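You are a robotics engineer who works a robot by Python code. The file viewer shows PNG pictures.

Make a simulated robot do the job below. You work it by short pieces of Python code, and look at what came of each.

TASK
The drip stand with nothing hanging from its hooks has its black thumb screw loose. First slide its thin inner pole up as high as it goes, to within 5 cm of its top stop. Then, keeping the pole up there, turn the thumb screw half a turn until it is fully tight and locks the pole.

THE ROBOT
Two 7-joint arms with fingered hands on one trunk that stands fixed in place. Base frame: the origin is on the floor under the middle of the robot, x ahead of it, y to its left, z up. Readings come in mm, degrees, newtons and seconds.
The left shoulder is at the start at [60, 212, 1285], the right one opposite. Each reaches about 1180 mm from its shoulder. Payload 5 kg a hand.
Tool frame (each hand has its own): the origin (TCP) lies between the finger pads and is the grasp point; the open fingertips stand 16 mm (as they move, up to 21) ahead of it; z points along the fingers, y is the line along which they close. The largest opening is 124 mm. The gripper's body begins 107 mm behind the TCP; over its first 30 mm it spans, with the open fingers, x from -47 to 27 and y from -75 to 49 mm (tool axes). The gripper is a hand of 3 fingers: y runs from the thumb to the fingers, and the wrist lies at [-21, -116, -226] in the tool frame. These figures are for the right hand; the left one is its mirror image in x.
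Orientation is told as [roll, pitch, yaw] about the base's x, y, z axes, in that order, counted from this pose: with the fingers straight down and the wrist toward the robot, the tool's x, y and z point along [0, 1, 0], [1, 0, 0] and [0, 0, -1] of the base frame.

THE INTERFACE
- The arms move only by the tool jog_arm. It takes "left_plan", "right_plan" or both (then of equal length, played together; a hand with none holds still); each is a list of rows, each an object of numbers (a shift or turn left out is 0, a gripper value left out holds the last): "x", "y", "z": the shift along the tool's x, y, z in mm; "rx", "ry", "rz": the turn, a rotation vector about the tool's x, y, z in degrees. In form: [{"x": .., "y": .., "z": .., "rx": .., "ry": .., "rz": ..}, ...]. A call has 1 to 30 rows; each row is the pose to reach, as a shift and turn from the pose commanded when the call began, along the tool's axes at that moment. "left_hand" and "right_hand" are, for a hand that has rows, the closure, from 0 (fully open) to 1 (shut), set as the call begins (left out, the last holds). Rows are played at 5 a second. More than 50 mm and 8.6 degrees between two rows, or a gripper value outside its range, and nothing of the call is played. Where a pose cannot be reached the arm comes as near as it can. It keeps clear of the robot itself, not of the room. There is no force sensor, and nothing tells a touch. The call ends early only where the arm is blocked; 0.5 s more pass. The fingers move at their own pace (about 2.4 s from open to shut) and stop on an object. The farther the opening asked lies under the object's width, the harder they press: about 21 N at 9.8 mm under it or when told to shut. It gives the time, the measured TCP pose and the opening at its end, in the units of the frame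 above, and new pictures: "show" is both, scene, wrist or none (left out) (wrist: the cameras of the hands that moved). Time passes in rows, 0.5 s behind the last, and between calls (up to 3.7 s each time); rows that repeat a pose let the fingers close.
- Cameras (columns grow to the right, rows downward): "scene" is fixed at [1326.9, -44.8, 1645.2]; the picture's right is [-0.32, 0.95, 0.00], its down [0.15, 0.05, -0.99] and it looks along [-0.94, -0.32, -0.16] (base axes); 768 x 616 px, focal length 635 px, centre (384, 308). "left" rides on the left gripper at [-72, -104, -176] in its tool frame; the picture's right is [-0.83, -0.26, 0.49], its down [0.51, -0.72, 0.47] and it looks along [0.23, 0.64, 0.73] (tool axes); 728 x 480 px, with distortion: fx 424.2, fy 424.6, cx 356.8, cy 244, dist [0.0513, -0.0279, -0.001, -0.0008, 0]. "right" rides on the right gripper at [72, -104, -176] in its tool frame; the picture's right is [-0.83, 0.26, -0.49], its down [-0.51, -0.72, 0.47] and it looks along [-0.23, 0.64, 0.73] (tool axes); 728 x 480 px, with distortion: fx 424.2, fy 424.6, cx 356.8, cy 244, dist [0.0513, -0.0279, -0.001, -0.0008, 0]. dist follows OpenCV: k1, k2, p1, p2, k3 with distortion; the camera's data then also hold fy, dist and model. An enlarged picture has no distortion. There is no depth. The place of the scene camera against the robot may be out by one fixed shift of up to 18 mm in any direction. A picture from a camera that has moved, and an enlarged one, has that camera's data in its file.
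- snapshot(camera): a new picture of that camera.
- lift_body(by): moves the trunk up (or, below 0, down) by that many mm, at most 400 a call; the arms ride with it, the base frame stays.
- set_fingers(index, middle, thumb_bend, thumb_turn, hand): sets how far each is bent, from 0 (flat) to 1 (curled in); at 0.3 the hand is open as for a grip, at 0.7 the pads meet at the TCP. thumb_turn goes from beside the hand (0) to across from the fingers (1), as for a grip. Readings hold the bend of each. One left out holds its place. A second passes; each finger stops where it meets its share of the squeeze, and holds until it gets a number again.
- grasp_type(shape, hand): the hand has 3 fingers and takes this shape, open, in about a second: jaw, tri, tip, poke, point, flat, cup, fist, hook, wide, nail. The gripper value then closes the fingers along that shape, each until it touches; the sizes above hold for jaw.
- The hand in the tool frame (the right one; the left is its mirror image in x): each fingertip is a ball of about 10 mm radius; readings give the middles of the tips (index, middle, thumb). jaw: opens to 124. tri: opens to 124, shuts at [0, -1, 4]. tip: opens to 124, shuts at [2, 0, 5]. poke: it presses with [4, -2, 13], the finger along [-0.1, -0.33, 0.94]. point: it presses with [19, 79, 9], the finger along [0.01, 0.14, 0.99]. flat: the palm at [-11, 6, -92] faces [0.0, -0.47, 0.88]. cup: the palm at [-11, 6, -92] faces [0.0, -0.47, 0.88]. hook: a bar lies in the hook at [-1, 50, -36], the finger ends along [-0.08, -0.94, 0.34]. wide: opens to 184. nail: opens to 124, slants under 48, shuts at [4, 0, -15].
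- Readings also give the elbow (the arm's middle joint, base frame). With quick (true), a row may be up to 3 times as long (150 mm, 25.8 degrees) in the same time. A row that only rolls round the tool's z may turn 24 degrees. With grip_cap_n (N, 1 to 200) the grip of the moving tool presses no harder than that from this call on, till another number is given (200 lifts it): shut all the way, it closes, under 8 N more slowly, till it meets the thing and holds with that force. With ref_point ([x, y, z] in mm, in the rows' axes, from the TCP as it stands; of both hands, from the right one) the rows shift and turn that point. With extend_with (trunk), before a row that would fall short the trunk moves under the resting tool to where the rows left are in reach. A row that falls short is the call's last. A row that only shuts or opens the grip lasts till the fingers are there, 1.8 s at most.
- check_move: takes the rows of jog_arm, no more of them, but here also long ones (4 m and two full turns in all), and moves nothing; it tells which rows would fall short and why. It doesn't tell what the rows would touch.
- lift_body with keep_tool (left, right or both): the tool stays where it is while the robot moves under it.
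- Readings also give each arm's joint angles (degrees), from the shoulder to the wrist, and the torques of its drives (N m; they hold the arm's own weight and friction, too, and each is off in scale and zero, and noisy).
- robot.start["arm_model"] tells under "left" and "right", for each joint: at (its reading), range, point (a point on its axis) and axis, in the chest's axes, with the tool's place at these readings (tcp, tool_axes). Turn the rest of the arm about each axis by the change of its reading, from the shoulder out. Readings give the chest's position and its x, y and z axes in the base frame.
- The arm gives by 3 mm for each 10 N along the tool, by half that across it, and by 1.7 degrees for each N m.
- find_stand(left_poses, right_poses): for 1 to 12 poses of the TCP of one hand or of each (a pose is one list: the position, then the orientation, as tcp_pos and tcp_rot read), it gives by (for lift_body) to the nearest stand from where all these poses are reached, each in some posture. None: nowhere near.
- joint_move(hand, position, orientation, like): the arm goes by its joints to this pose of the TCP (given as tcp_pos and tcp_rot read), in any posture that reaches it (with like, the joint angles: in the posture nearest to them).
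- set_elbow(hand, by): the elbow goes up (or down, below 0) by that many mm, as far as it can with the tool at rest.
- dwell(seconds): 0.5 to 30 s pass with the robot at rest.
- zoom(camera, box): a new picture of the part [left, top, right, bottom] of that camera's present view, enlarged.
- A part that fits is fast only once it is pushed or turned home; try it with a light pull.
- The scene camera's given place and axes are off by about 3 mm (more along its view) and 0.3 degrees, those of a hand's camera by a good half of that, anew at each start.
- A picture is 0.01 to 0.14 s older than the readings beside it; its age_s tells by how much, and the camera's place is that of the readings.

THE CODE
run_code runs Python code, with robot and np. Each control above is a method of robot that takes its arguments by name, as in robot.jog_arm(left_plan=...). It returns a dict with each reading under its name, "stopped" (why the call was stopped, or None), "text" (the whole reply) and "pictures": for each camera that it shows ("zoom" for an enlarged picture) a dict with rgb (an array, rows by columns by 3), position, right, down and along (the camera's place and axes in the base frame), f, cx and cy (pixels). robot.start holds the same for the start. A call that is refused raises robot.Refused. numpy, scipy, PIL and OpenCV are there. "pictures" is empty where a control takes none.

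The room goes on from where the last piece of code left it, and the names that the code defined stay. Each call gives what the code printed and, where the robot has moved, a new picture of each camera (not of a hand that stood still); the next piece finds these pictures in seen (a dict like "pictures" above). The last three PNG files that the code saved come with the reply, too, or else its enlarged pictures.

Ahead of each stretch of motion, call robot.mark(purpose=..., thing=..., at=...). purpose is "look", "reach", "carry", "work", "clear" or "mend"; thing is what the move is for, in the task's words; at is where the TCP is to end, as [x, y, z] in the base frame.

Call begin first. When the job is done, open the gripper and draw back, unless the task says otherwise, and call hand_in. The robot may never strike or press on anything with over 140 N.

Request:
begin()

```text
The code runs in /workdir/runs/start0.
clock: 0.0
left_tcp_pos: [694.0, 0.2, 1671.1]
left_tcp_rot: [0.1, 0.1, 0.0]
left_opening: 123.7
left_shape: jaw
left_bend: [0.3, 0.3, 0.3, 0.97]
left_fingertips: [[-8.7, 70.9, 4.5], [16.4, 70.7, 5.1], [-0.1, -72.5, 1.5]]
left_joint angles: [154.2, 15.6, -73.4, 62.8, -94.5, 107.6, -132.9]
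left_joint torques: [49.75, -0.77, 13.67, -4.93, -0.73, -1.53, -0.15]
left_elbow: [405.2, 307.3, 1602.6]
right_tcp_pos: [478.5, -518.4, 1716.7]
right_tcp_rot: [-0.1, 0.0, 0.0]
right_opening: 123.5
right_shape: jaw
right_bend: [0.3, 0.3, 0.3, 0.97]
right_fingertips: [[8.5, 71.1, 4.2], [-16.0, 71.7, 4.7], [-0.3, -72.5, 1.9]]
right_joint angles: [26.0, 129.9, 39.7, 70.1, 121.0, -99.2, 7.3]
right_joint torques: [12.92, 30.04, 11.46, -4.37, -0.12, 1.38, 0.39]
right_elbow: [69.1, -562.8, 1609.6]
trunk travel left (down, up): [-475.0, 88.0]
chest position: [40.8, -0.8, 1292.2]
chest axes: [[0.9209, 0.0, -0.3898], [0.0, 1.0, 0.0], [0.3898, 0.0, 0.9209]]
at 0 s; pictures: scene, right, left
```

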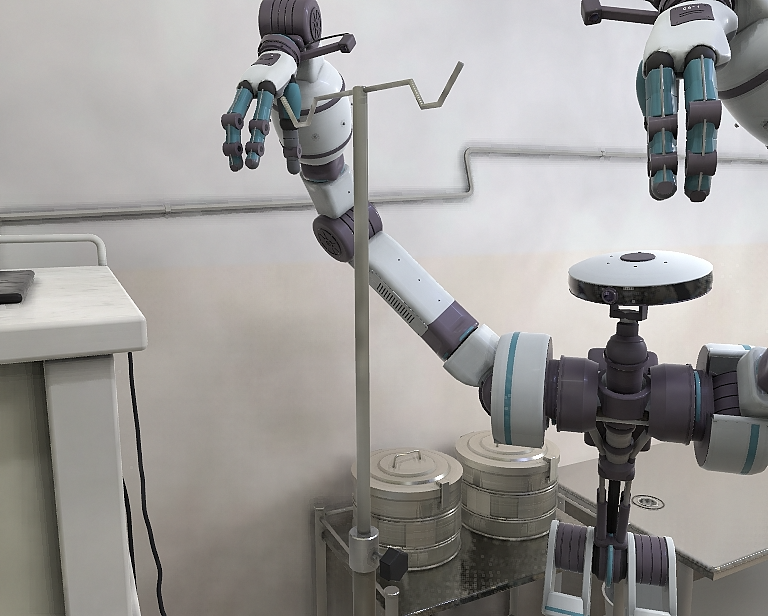

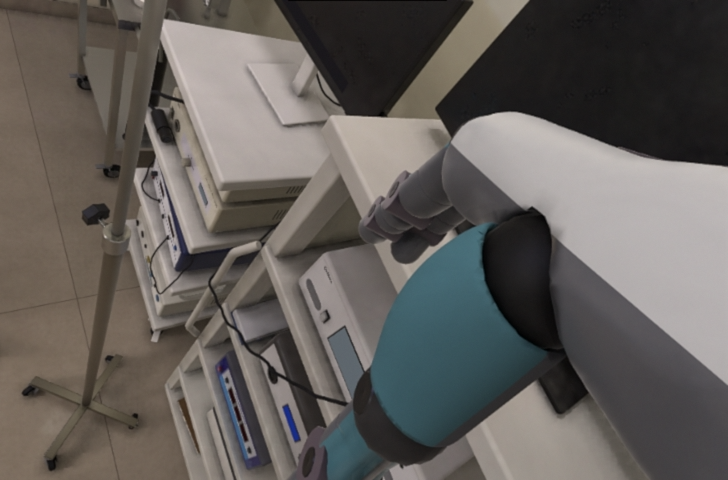

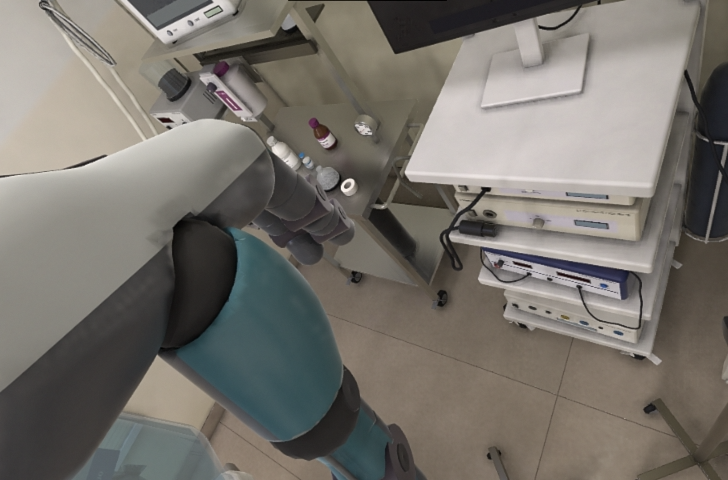

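```python
import json
s=robot.start
for k,v in s.items():
    if k=='pictures':
        for c,p in v.items():
            print(c,{kk:(vv if kk!='rgb' else vv.shape) for kk,vv in p.items()})
    else: print(k,v)
z1=robot.zoom(camera='scene',box=[320,500,440,616])
z2=robot.zoom(camera='right',box=[60,170,160,270])
z3=robot.zoom(camera='scene',box=[270,40,480,170])
```

```text
stopped None
text clock: 0.0
left_tcp_pos: [694.0, 0.2, 1671.1]
left_tcp_rot: [0.1, 0.1, 0.0]
left_opening: 123.7
left_shape: jaw
left_bend: [0.3, 0.3, 0.3, 0.97]
left_fingertips: [[-8.7, 70.9, 4.5], [16.4, 70.7, 5.1], [-0.1, -72.5, 1.5]]
left_joint angles: [154.2, 15.6, -73.4, 62.8, -94.5, 107.6, -132.9]
left_joint torques: [49.75, -0.77, 13.67, -4.93, -0.73, -1.53, -0.15]
left_elbow: [405.2, 307.3, 1602.6]
right_tcp_pos: [478.5, -518.4, 1716.7]
right_tcp_rot: [-0.1, 0.0, 0.0]
right_opening: 123.5
right_shape: jaw
right_bend: [0.3, 0.3, 0.3, 0.97]
right_fingertips: [[8.5, 71.1, 4.2], [-16.0, 71.7, 4.7], [-0.3, -72.5, 1.9]]
right_joint angles: [26.0, 129.9, 39.7, 70.1, 121.0, -99.2, 7.3]
right_joint torques: [12.92, 30.04, 11.46, -4.37, -0.12, 1.38, 0.39]
right_elbow: [69.1, -562.8, 1609.6]
trunk travel left (down, up): [-475.0, 88.0]
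chest position: [40.8, -0.8, 1292.2]
chest axes: [[0.9209, 0.0, -0.3898], [0.0, 1.0, 0.0], [0.3898, 0.0, 0.9209]]
clock 0.0
left_tcp_pos [694.0, 0.2, 1671.1]
left_tcp_rot [0.1, 0.1, 0.0]
left_opening 123.7
left_shape jaw
left_bend [0.3, 0.3, 0.3, 0.97]
left_fingertips [[-8.7, 70.9, 4.5], [16.4, 70.7, 5.1], [-0.1, -72.5, 1.5]]
left_joint angles [154.2, 15.6, -73.4, 62.8, -94.5, 107.6, -132.9]
left_joint torques [49.75, -0.77, 13.67, -4.93, -0.73, -1.53, -0.15]
left_elbow [405.2, 307.3, 1602.6]
right_tcp_pos [478.5, -518.4, 1716.7]
right_tcp_rot [-0.1, 0.0, 0.0]
right_opening 123.5
right_shape jaw
right_bend [0.3, 0.3, 0.3, 0.97]
right_fingertips [[8.5, 71.1, 4.2], [-16.0, 71.7, 4.7], [-0.3, -72.5, 1.9]]
right_joint angles [26.0, 129.9, 39.7, 70.1, 121.0, -99.2, 7.3]
right_joint torques [12.92, 30.04, 11.46, -4.37, -0.12, 1.38, 0.39]
right_elbow [69.1, -562.8, 1609.6]
trunk travel left (down, up) [-475.0, 88.0]
chest position [40.8, -0.8, 1292.2]
chest axes [[0.9209, 0.0, -0.3898], [0.0, 1.0, 0.0], [0.3898, 0.0, 0.9209]]
scene {'position': array([1326.9,  -44.8, 1645.2]), 'right': array([-0.321 ,  0.9471,  0.    ]), 'down': array([ 0.1473,  0.0499, -0.9878]), 'along': array([-0.9355, -0.3171, -0.1556]), 'f': 634.6, 'cx': 384.0, 'cy': 308.0, 'age_s': 0.028, 'rgb': (616, 768, 3)}
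right {'position': array([ 374.7, -446.3, 1893. ]), 'right': array([ 0.2605, -0.8305,  0.4924]), 'down': array([-0.722 , -0.5062, -0.4718]), 'along': array([ 0.641 , -0.2326, -0.7315]), 'f': 424.2, 'cx': 356.8, 'cy': 244.0, 'fy': 424.6, 'dist': array([ 0.0513, -0.0279, -0.001 , -0.0008,  0.    ]), 'model': 'radial', 'age_s': 0.038, 'rgb': (480, 728, 3)}
left {'position': array([ 588.3,  -70.2, 1847.5]), 'right': array([-0.2613, -0.8312, -0.4907]), 'down': array([-0.7218,  0.5057, -0.4723]), 'along': array([ 0.6408,  0.2308, -0.7322]), 'f': 424.2, 'cx': 356.8, 'cy': 244.0, 'fy': 424.6, 'dist': array([ 0.0513, -0.0279, -0.001 , -0.0008,  0.    ]), 'model': 'radial', 'age_s': 0.021, 'rgb': (480, 728, 3)}
arm_model {'left': {'at': [154.17, 15.58, -73.39, 62.8, -94.55, 107.64, -132.88], 'range': [[-66.0, 170.0], [-23.0, 147.0], [-147.0, 147.0], [2.0, 144.0], [-164.0, 164.0], [-115.0, 115.0], [-172.0, 172.0]], 'point': [[20.0, 127.9, 0.0], [20.0, 211.7, 0.0], [80.2, 250.3, 124.4], [215.5, 307.1, 427.6], [240.2, 232.2, 550.2], [259.0, 22.5, 764.3], [306.6, 22.5, 736.8]], 'axis': [[0.0, -1.0, 0.0], [-0.9001, 0.0, 0.4357], [-0.4196, -0.2686, -0.867], [0.896, -0.2754, -0.3483], [-0.0627, 0.6982, -0.7132], [0.3671, 0.6806, 0.634], [-0.8654, 0.0001, 0.5011]], 'slides': [False, False, False, False, False, False, False], 'tcp': [453.5, 1.1, 601.8], 'tool_axes': [[0.0, 1.0, -0.0002], [0.921, 0.0001, 0.3896], [0.3896, -0.0002, -0.921]]}, 'right': {'at': [26.04, 129.92, 39.7, 70.13, 121.0, -99.18, 7.29], 'range': [[-66.0, 170.0], [-23.0, 147.0], [-147.0, 147.0], [2.0, 144.0], [-164.0, 164.0], [-115.0, 115.0], [-172.0, 172.0]], 'point': [[20.0, -128.0, 0.0], [20.0, -211.7, 0.0], [-20.5, -321.8, 82.7], [-97.7, -563.9, 303.7], [-63.3, -577.2, 444.8], [42.5, -539.7, 723.3], [90.1, -539.7, 695.8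]], 'axis': [[0.0, -1.0, 0.0], [-0.8985, 0.0, -0.439], [-0.2817, -0.767, 0.5765], [-0.833, 0.4937, 0.2497], [0.3521, 0.1248, 0.9276], [0.0632, -0.992, 0.1095], [0.8657, -0.0001, -0.5006]], 'slides': [False, False, False, False, False, False, False], 'tcp': [237.1, -518.4, 560.9], 'tool_axes': [[0.0003, 1.0, 0.0003], [0.9208, -0.0004, 0.3901], [0.3901, 0.0001, -0.9208]]}}
at 0 s; pictures: 002_zoom.png, 003_zoom.png, 004_zoom.png
```

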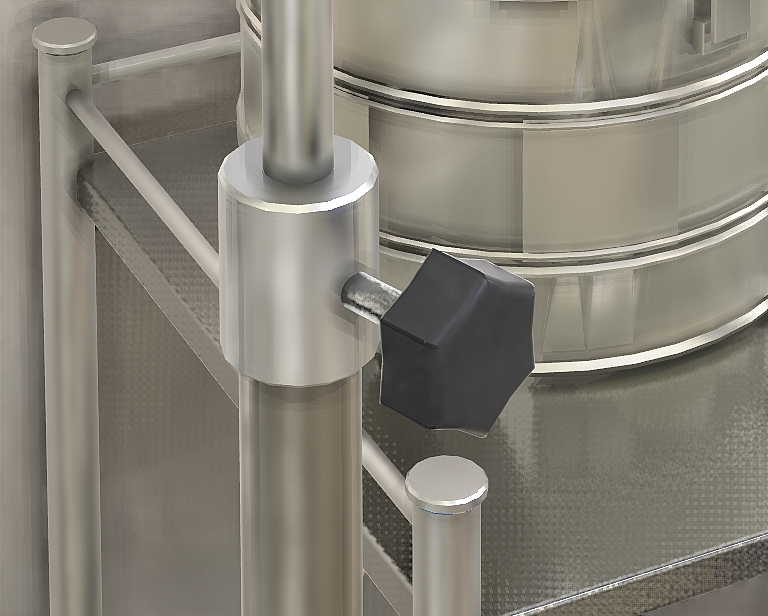

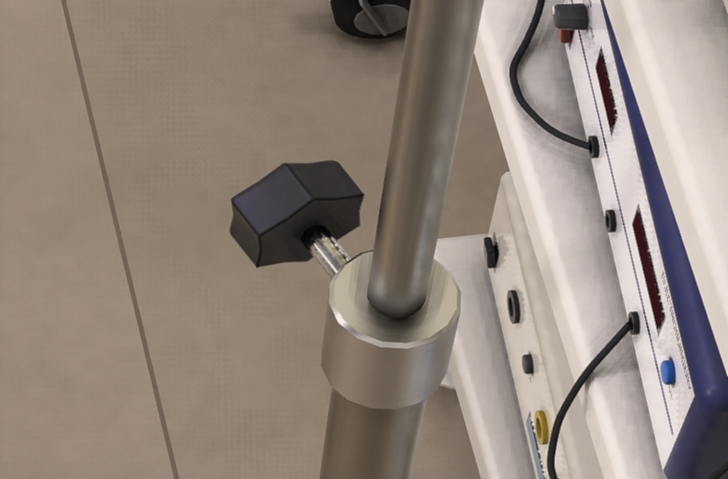

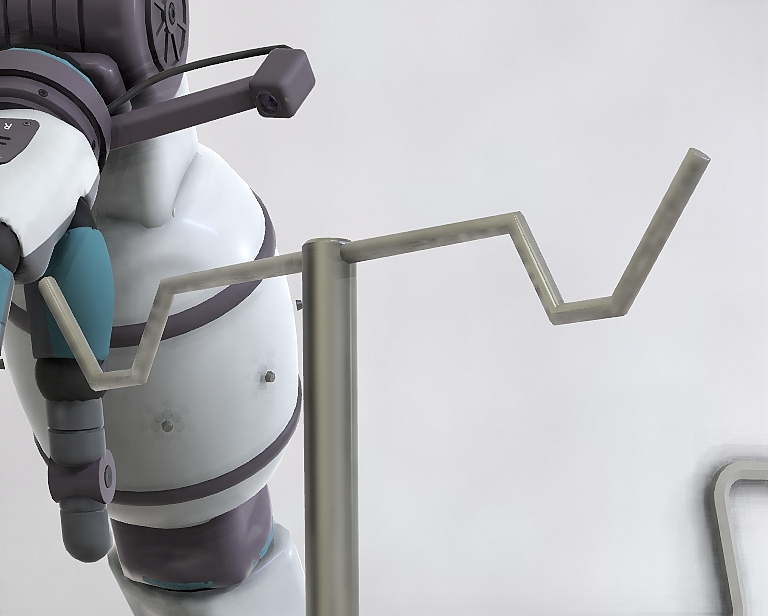

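```python
import cv2
from scipy.spatial.transform import Rotation as Rot
def ray(p,u,v):
    if 'dist' in p and p.get('dist') is not None and np.any(p['dist']):
        K=np.array([[p['f'],0,p['cx']],[0,p.get('fy',p['f']),p['cy']],[0,0,1]])
        x,y=cv2.undistortPoints(np.array([[[u,v]]],float),K,np.array(p['dist'],float))[0,0]
    else:
        x=(u-p['cx'])/p['f']; y=(v-p['cy'])/p.get('fy',p['f'])
    d=np.array(p['along'])+x*np.array(p['right'])+y*np.array(p['down'])
    return np.array(p['position'],float),d/np.linalg.norm(d)
def proj(p,X):
    d=np.array(X,float)-p['position']
    c=np.array([d@p['right'],d@p['down'],d@p['along']])
    if 'dist' in p and p.get('dist') is not None and np.any(p['dist']):
        K=np.array([[p['f'],0,p['cx']],[0,p.get('fy',p['f']),p['cy']],[0,0,1]])
        return cv2.projectPoints(c.reshape(1,3),np.zeros(3),np.zeros(3),K,np.array(p['dist'],float))[0].ravel()
    return np.array([p['cx']+p['f']*c[0]/c[2],p['cy']+p.get('fy',p['f'])*c[1]/c[2]])
def tri(*rs):
    A=np.zeros((3,3));b=np.zeros(3)
    for o,d in rs:
        M=np.eye(3)-np.outer(d,d);A+=M;b+=M@o
    X=np.linalg.solve(A,b)
    return X,[round(float(np.linalg.norm(np.cross(X-o,d))),1) for o,d in rs]
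Z1=z1['pictures']['zoom'];Z2=z2['pictures']['zoom'];Z3=z3['pictures']['zoom']
for Z in (Z1,Z2,Z3): print({k:v for k,v in Z.items() if k!='rgb'})
print('collar top',tri(ray(Z1,298,172),ray(Z2,396,297)))
print('stem at collar',tri(ray(Z1,356,292),ray(Z2,345,275)))
print('knob ctr',tri(ray(Z1,458,342),ray(Z2,297,213)))
P0=robot.start['pictures']
z4=robot.zoom(camera='left',box=[600,330,728,480])
z5=robot.zoom(camera='right',box=[0,330,200,480])
z6=robot.zoom(camera='right',box=[0,0,300,200])
```

```text
{'position': array([1326.9,  -44.8, 1645.2]), 'right': array([-0.321 ,  0.9471,  0.    ]), 'down': array([ 0.1473,  0.0499, -0.9878]), 'along': array([-0.9355, -0.3171, -0.1556]), 'f': 3369.9, 'cx': 405.2, 'cy': -1019.6, 'age_s': 0.028}
{'position': array([ 374.7, -446.3, 1893. ]), 'right': array([ 0.2605, -0.8305,  0.4924]), 'down': array([-0.722 , -0.5062, -0.4718]), 'along': array([ 0.641 , -0.2326, -0.7315]), 'f': 2056.0, 'cx': 1540.5, 'cy': 353.7, 'age_s': 0.038}
{'position': array([1326.9,  -44.8, 1645.2]), 'right': array([-0.321 ,  0.9471,  0.    ]), 'down': array([ 0.1473,  0.0499, -0.9878]), 'along': array([-0.9355, -0.3171, -0.1556]), 'f': 2320.8, 'cx': 416.9, 'cy': 1050.4, 'age_s': 0.028}
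collar top (array([ 692.82507559, -289.98867971, 1277.20768139]), [5.5, 5.5])
stem at collar (array([ 702.04607615, -271.50770998, 1257.81154568]), [3.7, 3.7])
knob ctr (array([ 712.98579763, -246.99042495, 1256.94765678]), [5.4, 5.4])
at 0 s; pictures: 005_zoom.png, 006_zoom.png, 007_zoom.png
```

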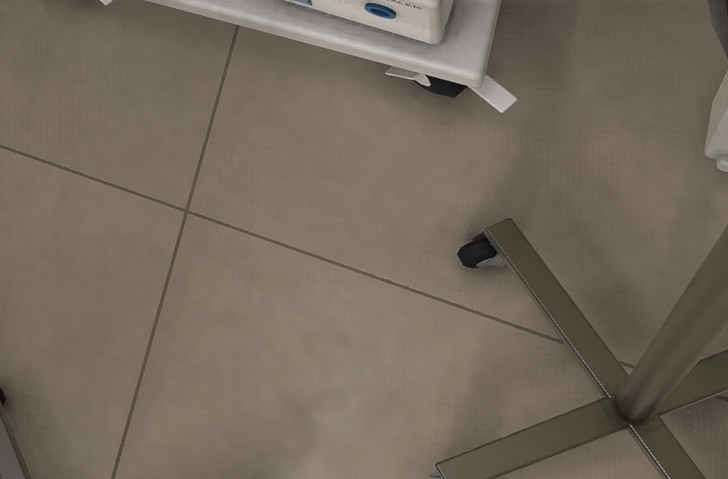

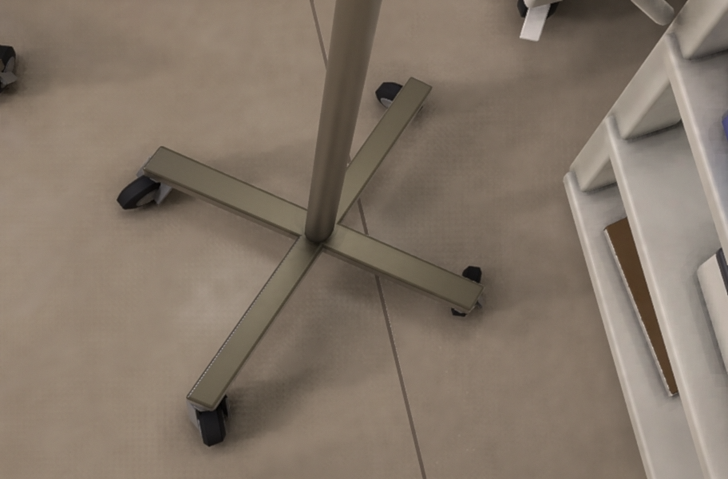

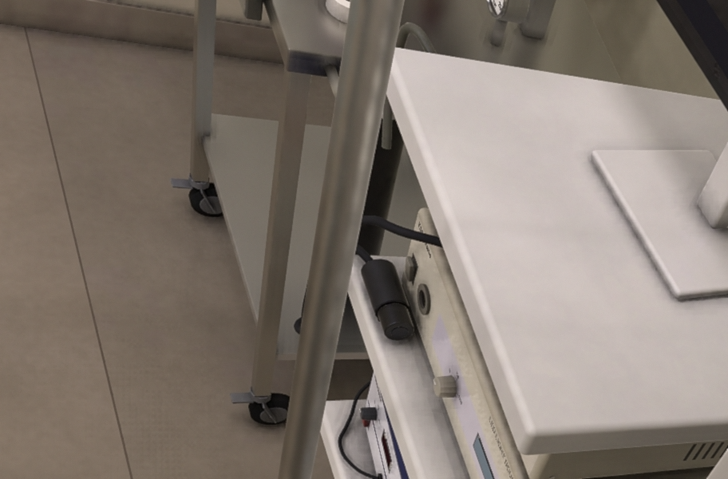

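```python
Z4=z4['pictures']['zoom'];Z5=z5['pictures']['zoom'];Z6=z6['pictures']['zoom']
print('pole foot',tri(ray(Z4,632,411),ray(Z5,319,235)))
R0=np.array([[0,1,0],[1,0,0],[0,0,-1.]]).T
def rpy2R(r): return Rot.from_euler('xyz',r,degrees=True).as_matrix()@R0
def R2rpy(R): return Rot.from_matrix(R@R0.T).as_euler('xyz',degrees=True)
for h in ('left','right'):
    R=rpy2R(s[h+'_tcp_rot'])
    for t in s[h+'_fingertips']:
        X=np.array(s[h+'_tcp_pos'])+R@np.array(t)
        print(h,X.round(1),proj(P0['scene'],X).round(1))
z7=robot.zoom(camera='scene',box=[630,110,750,210])
z8=robot.zoom(camera='scene',box=[205,90,325,190])
for z in (z7,z8):
    Z=z['pictures']['zoom']
    for h in ('left','right'):
        R=rpy2R(s[h+'_tcp_rot'])
        for t in s[h+'_fingertips']:
            X=np.array(s[h+'_tcp_pos'])+R@np.array(t)
            print(h,proj(Z,X).round(1))
    print(Z['f'])
```

```text
pole foot (array([ 687.96900103, -297.79078592,   86.17528991]), [1.3, 1.3])
left [ 764.9   -8.5 1666.5] [650.8 181.3]
left [ 764.7   16.6 1665.9] [684.9 181.6]
left [6.2150e+02 1.0000e-01 1.6697e+03] [649.9 183.5]
right [ 549.6 -509.9 1712.5] [243.7 158.1]
right [ 550.2 -534.4 1712. ] [227.9 158.8]
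right [ 406.  -518.7 1714.8] [286.9 163.4]
left [142.3 439.5]
left [352.6 441.4]
left [137.1 453. ]
right [-2364.9   296.1]
right [-2462.7   300.8]
right [-2099.4   329.1]
3909.1
left [2760.3  562.7]
left [2970.6  564.6]
left [2755.1  576.2]
right [253.1 419.3]
right [155.3 424. ]
right [518.6 452.3]
3909.1
at 0 s; pictures: 008_zoom.png, 009_zoom.png
```

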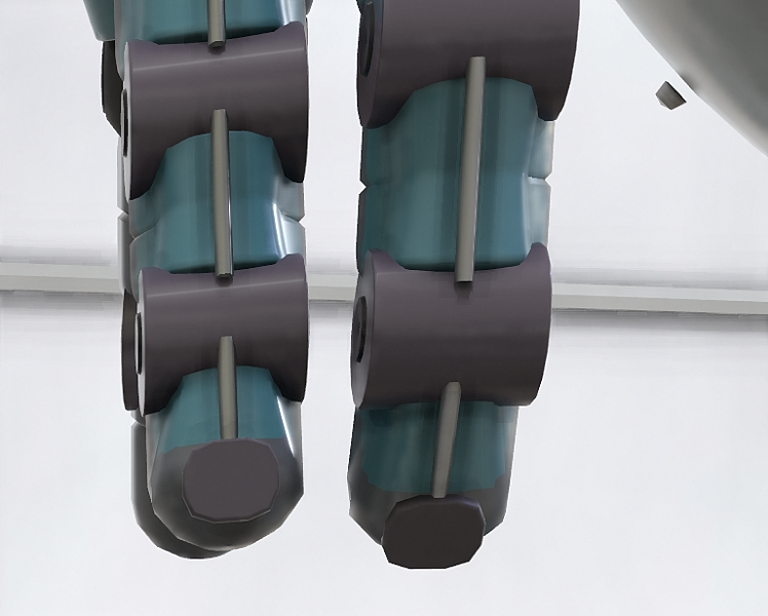

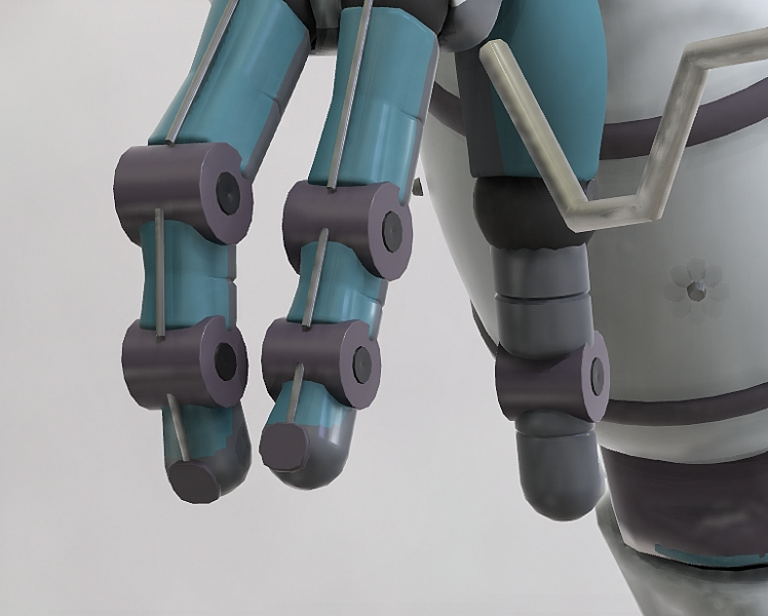

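```python
from scipy.optimize import least_squares
Z7=z7['pictures']['zoom'];Z8=z8['pictures']['zoom']
def tips(h,s):
    R=rpy2R(s[h+'_tcp_rot']);return [np.array(s[h+'_tcp_pos'])+R@np.array(t) for t in s[h+'_fingertips']]
obs=[(Z7,tips('left',s)[0],(225,477)),(Z7,tips('left',s)[1],(432,482)),(Z7,tips('left',s)[2],(196,496)),
(Z8,tips('right',s)[0],(308,447)),(Z8,tips('right',s)[1],(207,453)),(Z8,tips('right',s)[2],(560,478))]
def sh(p,d):
    q=dict(p);q['position']=p['position']+d;return q
def res(d):
    r=[]
    for Z,X,uv in obs:
        r+=list((proj(sh(Z,d),X)-uv)*np.linalg.norm(X-Z['position'])/Z['f'])
    return r
f=least_squares(res,np.zeros(3));DS=f.x;print(DS,np.round(f.fun,1))
S1=sh(Z1,DS);S3=sh(Z3,DS)
print('collar top',tri(ray(S1,298,172),ray(Z2,396,297)))
print('stem at collar',tri(ray(S1,356,292),ray(Z2,345,275)))
print('knob ctr',tri(ray(S1,458,342),ray(Z2,297,213)))
# knob vertices
print('top inner vertex',tri(ray(S1,381,319),ray(Z2,361,194)))
print('top outer vertex',tri(ray(S1,436,346),ray(Z2,333,161)))
print('v2 inner',tri(ray(S1,433,249),ray(Z2,311,199)))
print('v2 outer',tri(ray(S1,487,276),ray(Z2,285,164)))
```

```text
[  4.5479867  -10.16698502   5.87146669] [-0.6  1.2 -0.1  0.9  0.6 -1.2 -0.7 -0.   0.  -0.4  0.8 -0.5]
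collar top (array([ 692.46396371, -296.17986214, 1281.60237979]), [0.0, 0.0])
stem at collar (array([ 701.61403313, -277.75496048, 1262.14985718]), [1.7, 1.7])
knob ctr (array([ 712.32148962, -253.33345873, 1261.20919695]), [0.1, 0.1])
top inner vertex (array([ 723.65244121, -266.07144763, 1270.35028639]), [0.2, 0.2])
top outer vertex (array([ 729.14888627, -252.88529052, 1269.94926381]), [0.4, 0.4])
v2 inner (array([ 709.11561912, -259.42247569, 1279.29885344]), [0.3, 0.3])
v2 outer (array([ 715.30454855, -246.40178876, 1278.92037308]), [0.4, 0.4])
at 0 s; pictures: none, as the robot has not moved
```

```python
SC=sh(P0['scene'],DS)
def on_pole(p,u,v,c=(692.5,-296.2)):
    o,d=ray(p,u,v); t=(np.array(c)-o[:2])@d[:2]/(d[:2]@d[:2]); return o+t*d
print('top',on_pole(S3,326,240)); print('bar',on_pole(S3,326,258))
print('pole mid',on_pole(S3,332,610),on_pole(S1,298,5))
print('collar bottom',on_pole(S1,300,352))
print('cart R corner',tri(ray(SC,145,319),ray(P0['right'],331,117)))
print('cart ahead',tri(ray(P0['left'],408,172),ray(P0['right'],163,20)),tri(ray(P0['left'],655,188),ray(P0['right'],218,183)))
def at_z(p,u,v,z):
    o,d=ray(p,u,v); return o+d*(z-o[2])/d[2]
zc=tri(ray(SC,145,319),ray(P0['right'],331,117))[0][2]
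print('cart R rear corner',at_z(SC,107,267,zc), 'edge',at_z(P0['right'],480,470,zc),at_z(P0['right'],440,120,zc))
# hook ends: symmetric about the pole
def hk(p):
    a,r,z=p;e=np.array([np.cos(a),np.sin(a),0])*r;c=np.array([692.5,-296.2,z])
    return np.r_[proj(S3,c+e)-(700,155),proj(S3,c-e)-(47,283)]
f=least_squares(hk,[1,130,1780]);print(np.degrees(f.x[0]),f.x[1:],f.fun)
from PIL import Image
Image.fromarray(P0['right']['rgb']).resize((1456,960),Image.LANCZOS).save('r0.png')
Image.fromarray(P0['scene']['rgb']).resize((1536,1232),Image.LANCZOS).save('s0.png')
Image.fromarray(P0['left']['rgb']).resize((1456,960),Image.LANCZOS).save('l0.png')
```

```text
top [ 693.31926489 -298.34805717 1775.06715066]
bar [ 693.32999347 -298.37590126 1770.18726887]
pole mid [ 692.92342237 -297.31560604 1672.43842222] [ 692.41015797 -295.9617689  1320.16977366]
collar bottom [ 692.3974572  -295.92804723 1239.33774134]
cart R corner (array([ 840.62152186, -463.0758807 , 1547.37146887]), [1.3, 1.3])
cart ahead (array([1308.15603052,  -27.10786019, 1152.2181224 ]), [3.7, 3.7]) (array([ 965.16321924, -348.97674089, 1156.85263617]), [1.3, 1.3])
cart R rear corner [ 422.01490382 -883.98401517 1547.37146887] edge [ 513.33897837 -750.16844356 1547.37146887] [ 999.50361701 -618.02033003 1547.37146887]
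65.63033044911624 [ 127.91490232 1778.7035422 ] [ 3.06242412  2.12682397  3.99303824 -2.81578246]
at 0 s; pictures: r0.png, s0.png, l0.png
```

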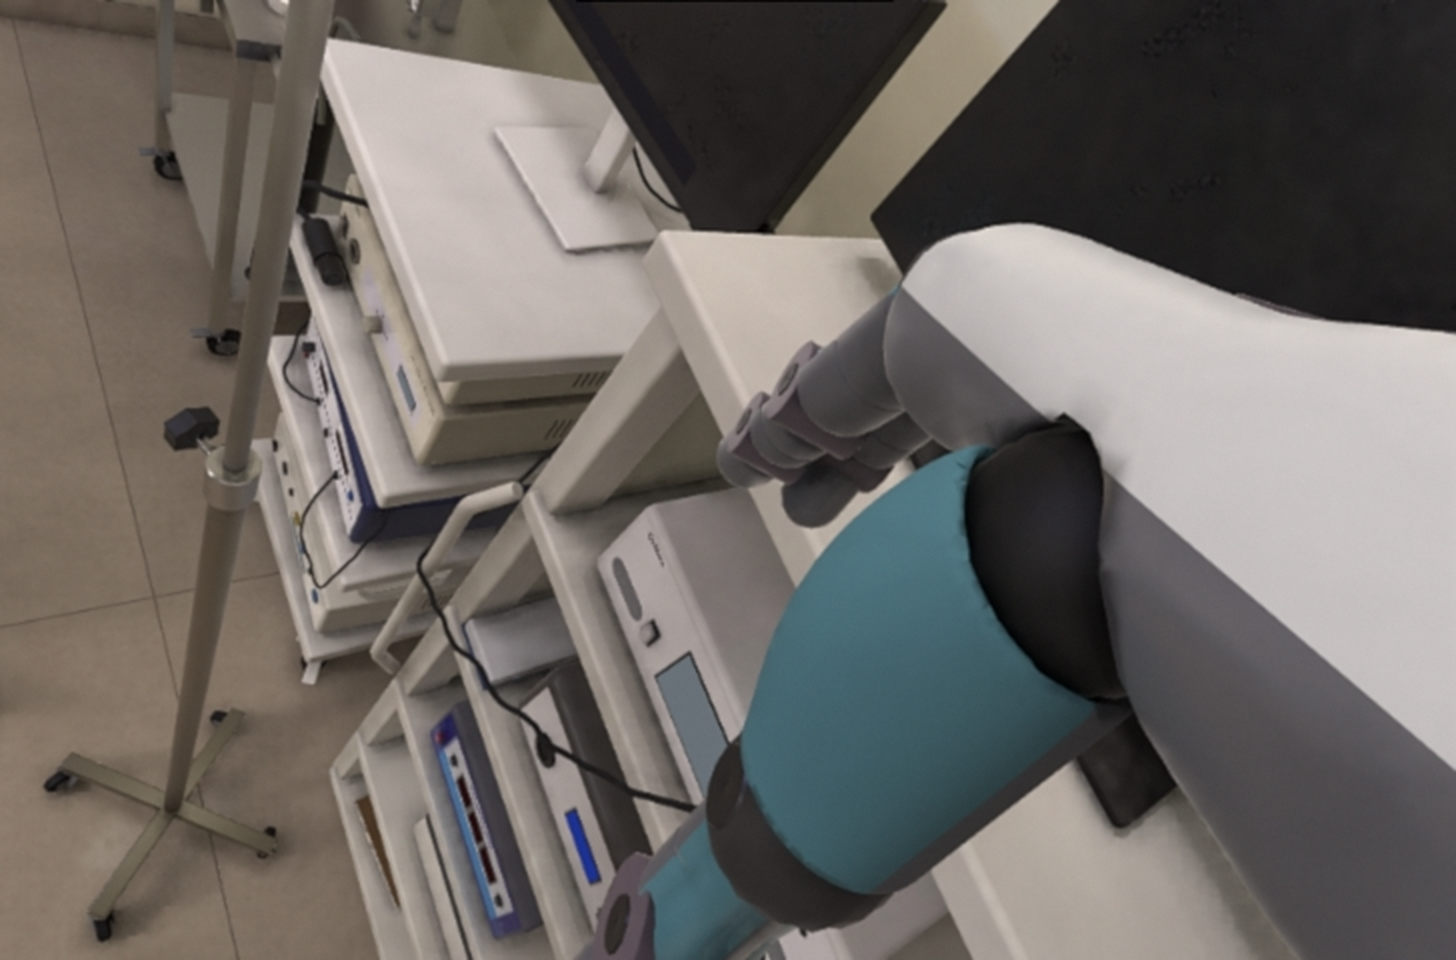

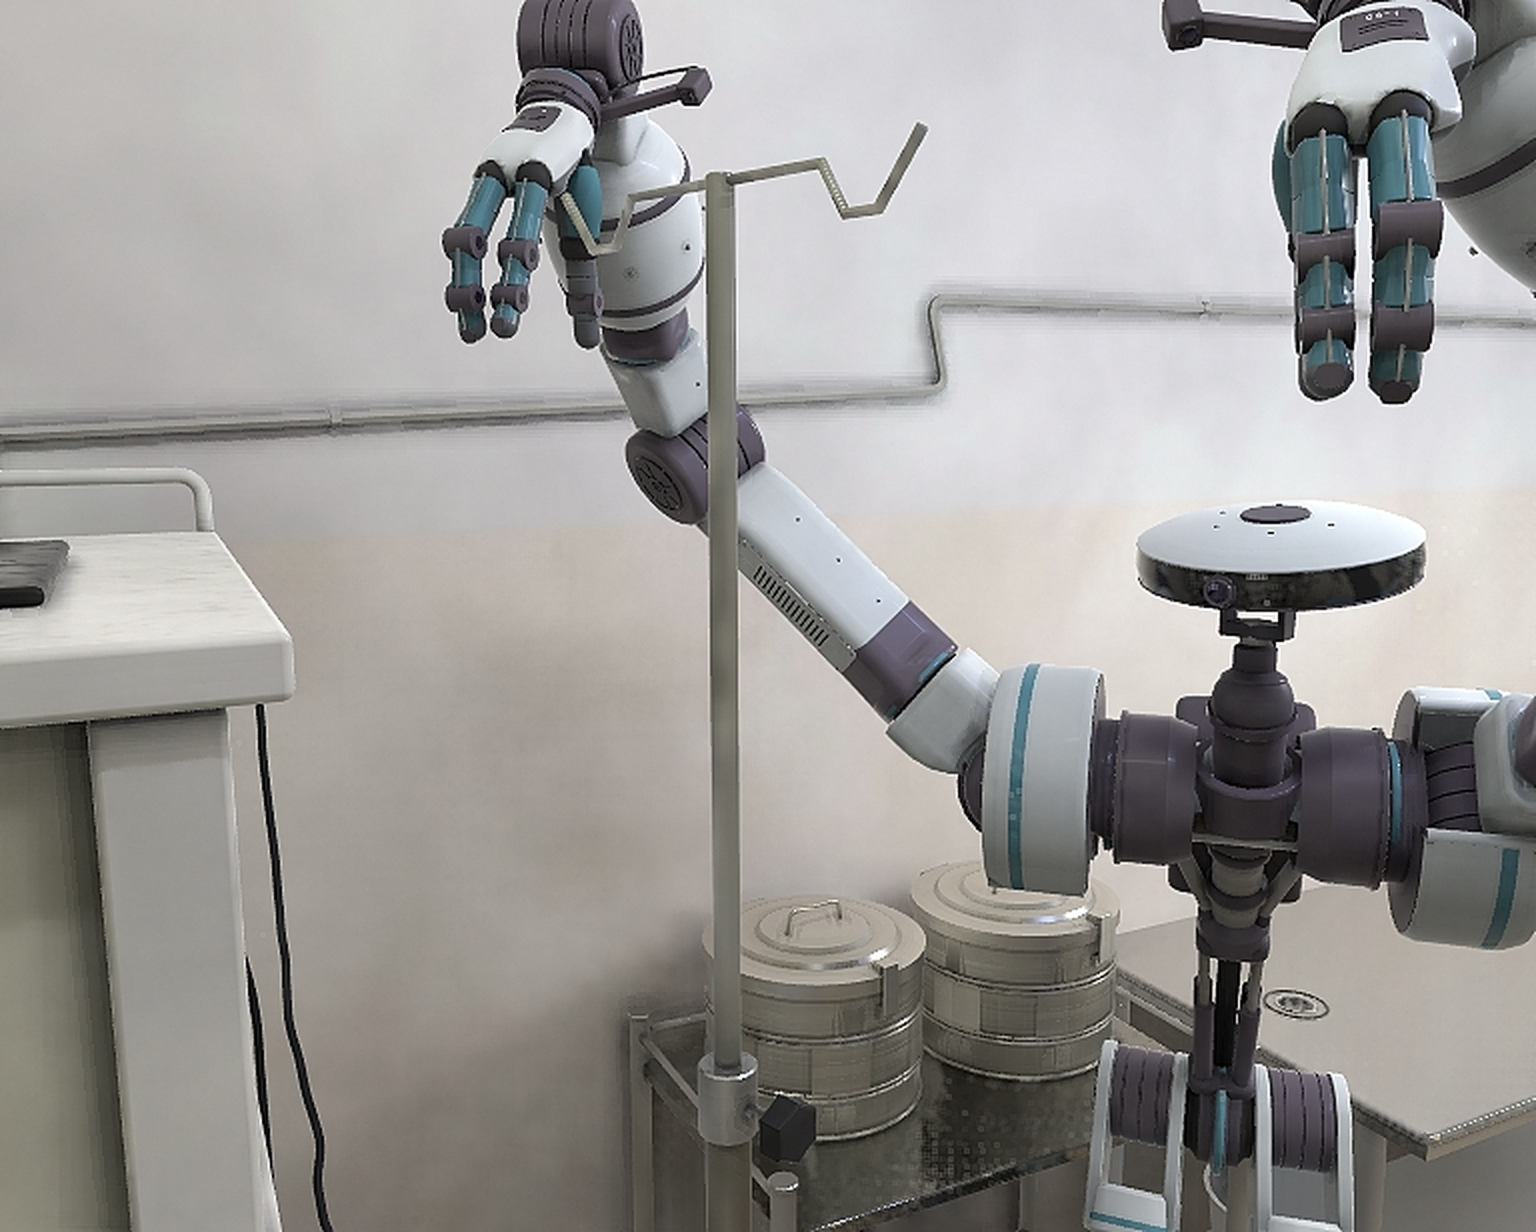

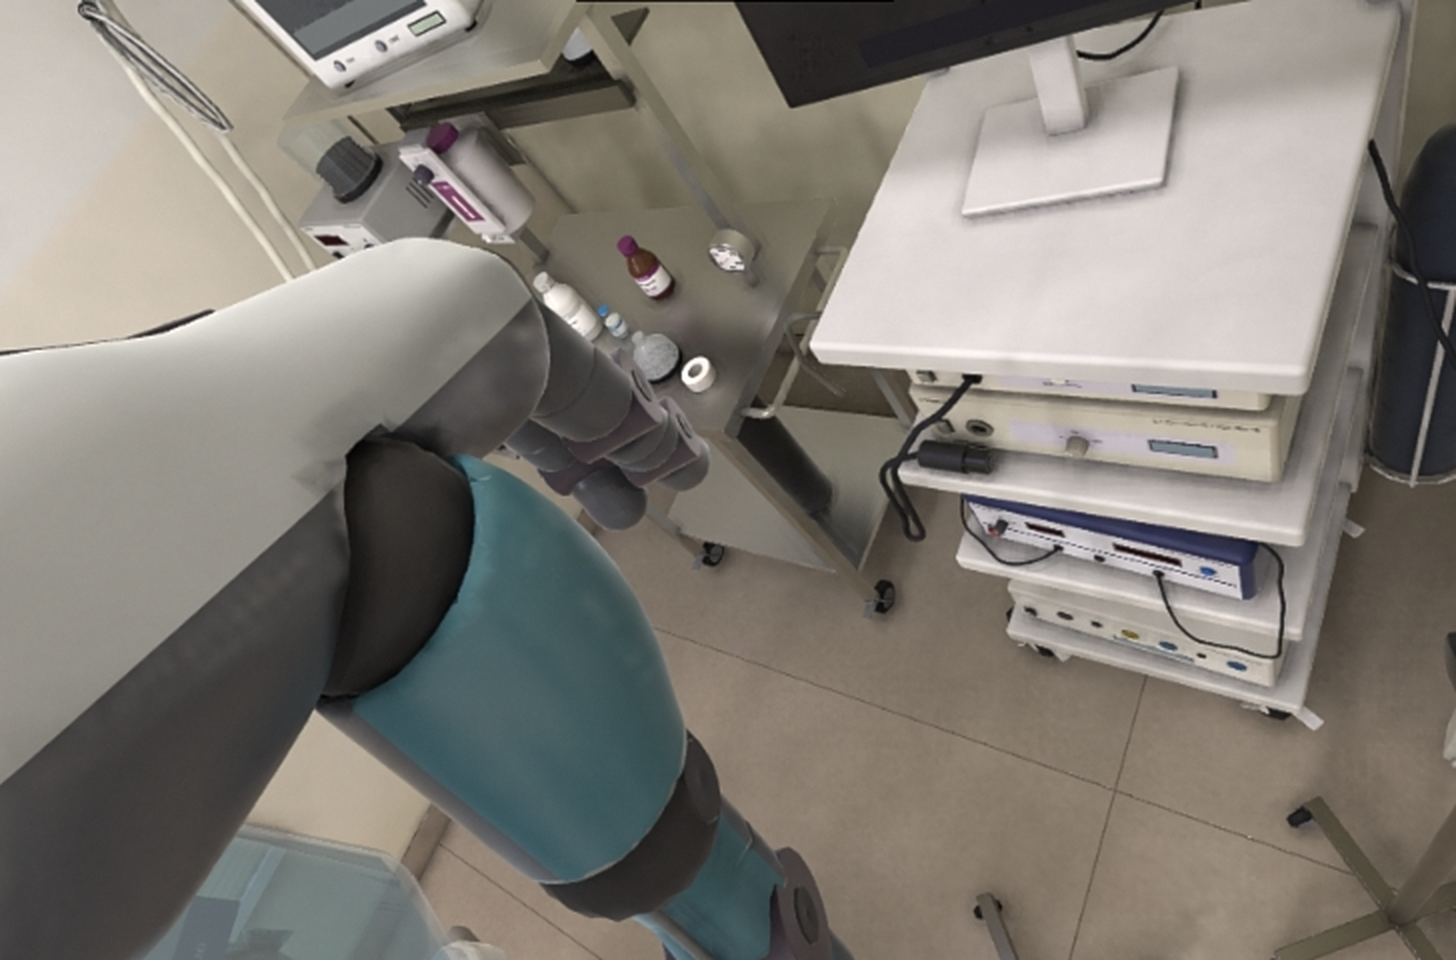

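```python
print('leg end',at_z(P0['left'],493,448,85),'leg at border',at_z(P0['left'],503,479,85))
print('own legs',[at_z(Z5,u,v,86).round() for u,v in [(155,157),(422,83),(478,297),(203,405),(319,235)]])
print('caster right cam',at_z(Z5,5,65,40))
za=robot.zoom(camera='left',box=[440,400,560,480])
zb=robot.zoom(camera='left',box=[0,380,300,480])
zc_=robot.zoom(camera='scene',box=[520,380,768,616])
```

```text
leg end [929.06798965 258.01173021  85.        ] leg at border [829.05700408 271.46225834  85.        ]
own legs [array([ 695., -117.,   86.]), array([ 874., -297.,   86.]), array([ 695., -476.,   86.]), array([ 512., -299.,   86.]), array([ 689., -298.,   86.])]
caster right cam [726.98077133  67.86812932  40.        ]
at 0 s; pictures: 010_zoom.png, 011_zoom.png, 012_zoom.png
```

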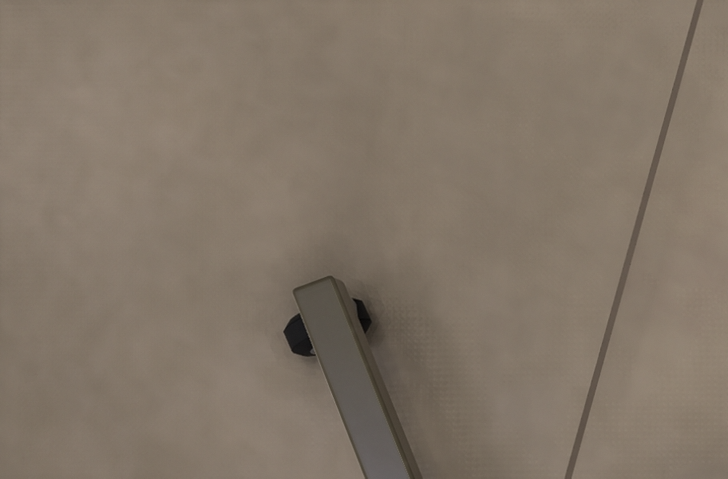

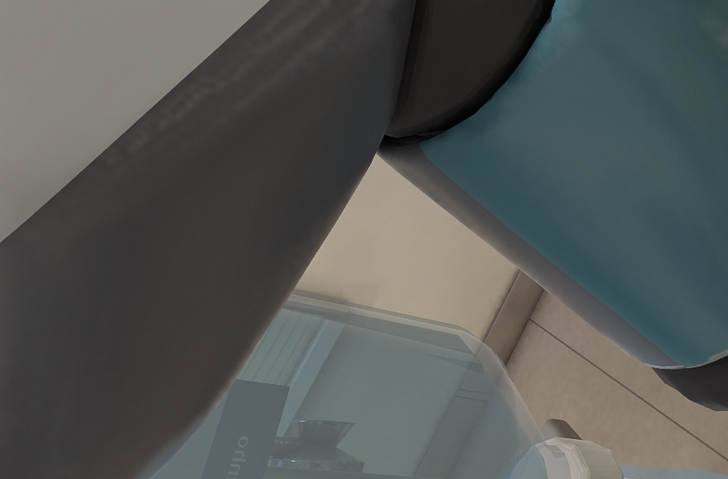

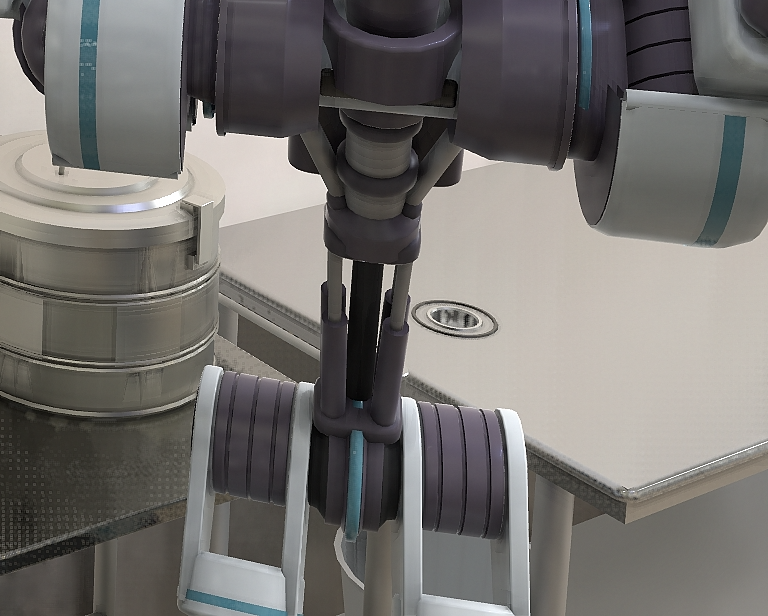

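```python
zd=robot.zoom(camera='left',box=[50,390,190,480])
ze=robot.zoom(camera='left',box=[150,390,290,480])
ZD=zd['pictures']['zoom'];ZE=ze['pictures']['zoom']
for z in range(1100,2000,100): print(z,proj(P0['left'],(748,281,z)).round(),proj(ZD,(748,281,z)).round(),proj(ZE,(748,281,z)).round())
ZB=zb['pictures']['zoom']
for uv in [(290,292),(480,335),(545,440),(580,460),(240,382),(290,387),(310,440)]:
    o,d=ray(ZB,*uv); print(uv,[ (o+d*(y-o[1])/d[1]).round() for y in (130,170,220,281)])
```

```text
1100 [376. 488.] [1707.  526.] [1178.  518.]
1200 [346. 485.] [1549.  507.] [1022.  499.]
1300 [309. 480.] [1352.  482.] [827. 475.]
1400 [261. 474.] [1098.  451.] [576. 444.]
1500 [196. 467.] [759. 410.] [241. 403.]
1600 [105. 457.] [284. 352.] [-228.  346.]
1700 [-33. 441.] [-429.  264.] [-933.  259.]
1800 [-236.  405.] [-1621.   118.] [-2111.   115.]
1900 [ 97. 268.] [-4017.  -176.] [-4480.  -176.]
(290, 292) [array([ 703.,  130., 1700.]), array([ 725.,  170., 1671.]), array([ 754.,  220., 1634.]), array([ 789.,  281., 1590.])]
(480, 335) [array([ 702.,  130., 1647.]), array([ 724.,  170., 1607.]), array([ 753.,  220., 1556.]), array([ 787.,  281., 1495.])]
(545, 440) [array([ 679.,  130., 1626.]), array([ 697.,  170., 1582.]), array([ 719.,  220., 1526.]), array([ 747.,  281., 1459.])]
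(580, 460) [array([ 675.,  130., 1614.]), array([ 692.,  170., 1567.]), array([ 714.,  220., 1508.]), array([ 740.,  281., 1437.])]
(240, 382) [array([ 683.,  130., 1710.]), array([ 701.,  170., 1682.]), array([ 725.,  220., 1647.]), array([ 754.,  281., 1605.])]
(290, 387) [array([ 683.,  130., 1699.]), array([ 702.,  170., 1669.]), array([ 725.,  220., 1632.]), array([ 754.,  281., 1586.])]
(310, 440) [array([ 673.,  130., 1693.]), array([ 690.,  170., 1662.]), array([ 711.,  220., 1624.]), array([ 737.,  281., 1576.])]
at 0 s; pictures: 013_zoom.png, 014_zoom.png
```

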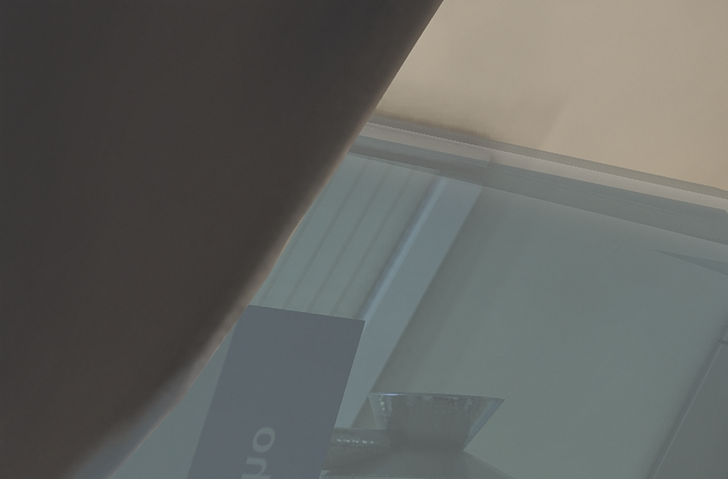

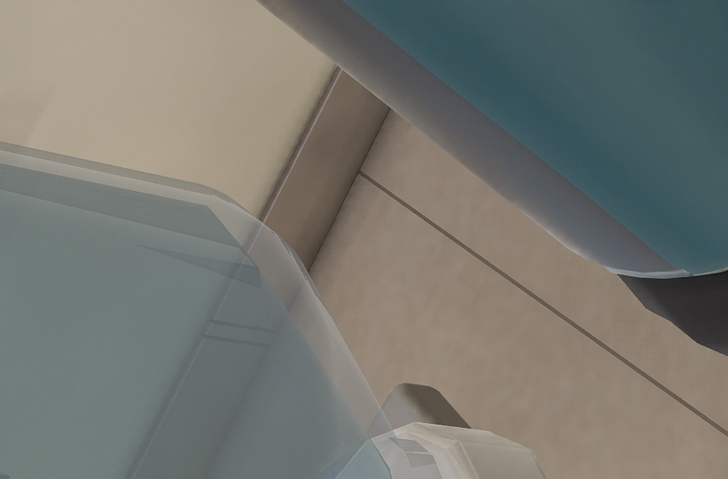

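```python
AM=s['arm_model']
def chest_of(r):
    return np.array(r['chest position'],float),np.array(r['chest axes'],float).T
CH=chest_of(s)
def fk(h,q,ch=None):
    cp,cR=ch or CH
    m=AM[h];R=np.eye(3);t=np.zeros(3);pts=[];axs=[]
    for i in range(7):
        p=np.array(m['point'][i]);a=np.array(m['axis'][i]);a=a/np.linalg.norm(a)
        pts.append(R@p+t);axs.append(R@a)
        Ri=Rot.from_rotvec(a*np.radians(q[i]-m['at'][i])).as_matrix()
        t=t+R@(p-Ri@p);R=R@Ri
    tcp=R@np.array(m['tcp'])+t;TR=R@np.array(m['tool_axes']).T
    return cp+cR@tcp,cR@TR,[cp+cR@p for p in pts],[cR@a for a in axs]
for h in ('left','right'):
    p,R,pts,axs=fk(h,s[h+'_joint angles']);print(p.round(1),R2rpy(R).round(1),[x.round() for x in pts])
def swivel(h,pts):
    S,E,W=pts[1],pts[3],pts[5];u=(W-S)/np.linalg.norm(W-S)
    dn=np.array([0,0,-1.]);dn=dn-u*(dn@u);dn/=np.linalg.norm(dn)
    out=np.cross(u,dn)*(1 if h=='left' else -1)
    e=E-S;return np.degrees(np.arctan2(e@out,e@dn))
def ik(h,p,R,q0,sw=None,ch=None,wq=0.02):
    rg=np.array(AM[h]['range'])
    def r(q):
        pp,RR,pts,_=fk(h,q,ch)
        e=np.r_[pp-p,Rot.from_matrix(RR@R.T).as_rotvec()*300,(q-q0)*wq]
        if sw is not None: e=np.r_[e,(swivel(h,pts)-sw)*0.5]
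        return e
    f=least_squares(r,np.clip(q0,rg[:,0]+1.1,rg[:,1]-1.1),bounds=(rg[:,0]+1,rg[:,1]-1))
    return f.x,np.linalg.norm(f.fun[:6])
POLE=np.array([692.5,-296.2]);KAZ=np.radians(65.5);KA=np.array([np.cos(KAZ),np.sin(KAZ),0]);KC=np.array([712.3,-253.3,1261.3])
def Rknob(th):  # th=0: tool y straight down; positive = tightening
    z=-KA;y=np.array([0,0,-1.]);x=np.cross(y,z)
    return np.c_[x,y,z]@Rot.from_euler('z',th,degrees=True).as_matrix()
def segd(a,b,c):
    a=a[:2];b=b[:2];c=np.array(c);t=np.clip((c-a)@(b-a)/((b-a)@(b-a)+1e-9),0,1);return np.linalg.norm(a+t*(b-a)-c)
print(swivel('left',fk('left',s['left_joint angles'])[2]),swivel('right',fk('right',s['right_joint angles'])[2]))
rng=np.random.default_rng(0)
for sw in (0,20,40):
  for th in (-30,30):
    sols=[]
    for k in range(12):
        rg=np.array(AM['left']['range']);q0=rg[:,0]+rng.random(7)*(rg[:,1]-rg[:,0])
        q,e=ik('left',KC,Rknob(th),q0,sw,wq=0.001)
        if e<1 and abs(swivel('left',fk('left',q)[2])-sw)<3 and not any(np.abs(q-x).max()<5 for x in sols): sols.append(q)
    print(sw,th,[x.round() for x in sols])
```

```text
[6.9280e+02 3.0000e-01 1.6699e+03] [-0. -0. -0.] [array([  59.,  127., 1284.]), array([  59.,  211., 1284.]), array([ 163.,  250., 1376.]), array([ 406.,  306., 1602.]), array([ 476.,  232., 1705.]), array([ 577.,   22., 1895.]), array([ 610.,   22., 1851.])]
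[ 478.  -519.5 1716. ] [ 0.1  0.  -0. ] [array([  59., -129., 1284.]), array([  59., -212., 1284.]), array([  54., -323., 1376.]), array([  69., -565., 1610.]), array([ 156., -578., 1726.]), array([ 362., -541., 1941.]), array([ 395., -541., 1898.])]
88.75114168002118 80.9577005501182
0 -30 []
0 30 [array([  75.,  -15.,  -11.,   87.,   59., -106.,  105.]), array([  75.,  -15.,  -11.,   87., -121.,  106.,  -75.])]
20 -30 []
20 30 [array([ 80.,  -2., -26.,  87.,  74., -92., 111.]), array([  80.,   -2.,  -26.,   87., -106.,   92.,  -69.])]
40 -30 [array([ 97.,  -1., -42.,  60., -70., 107., -30.]), array([  97.,   -1.,  -42.,   60.,  110., -107.,  150.])]
40 30 [array([ 87.,   9., -41.,  87.,  88., -78., 113.]), array([ 87.,   9., -41.,  87., -92.,  78., -67.])]
at 0 s; pictures: none, as the robot has not moved
```

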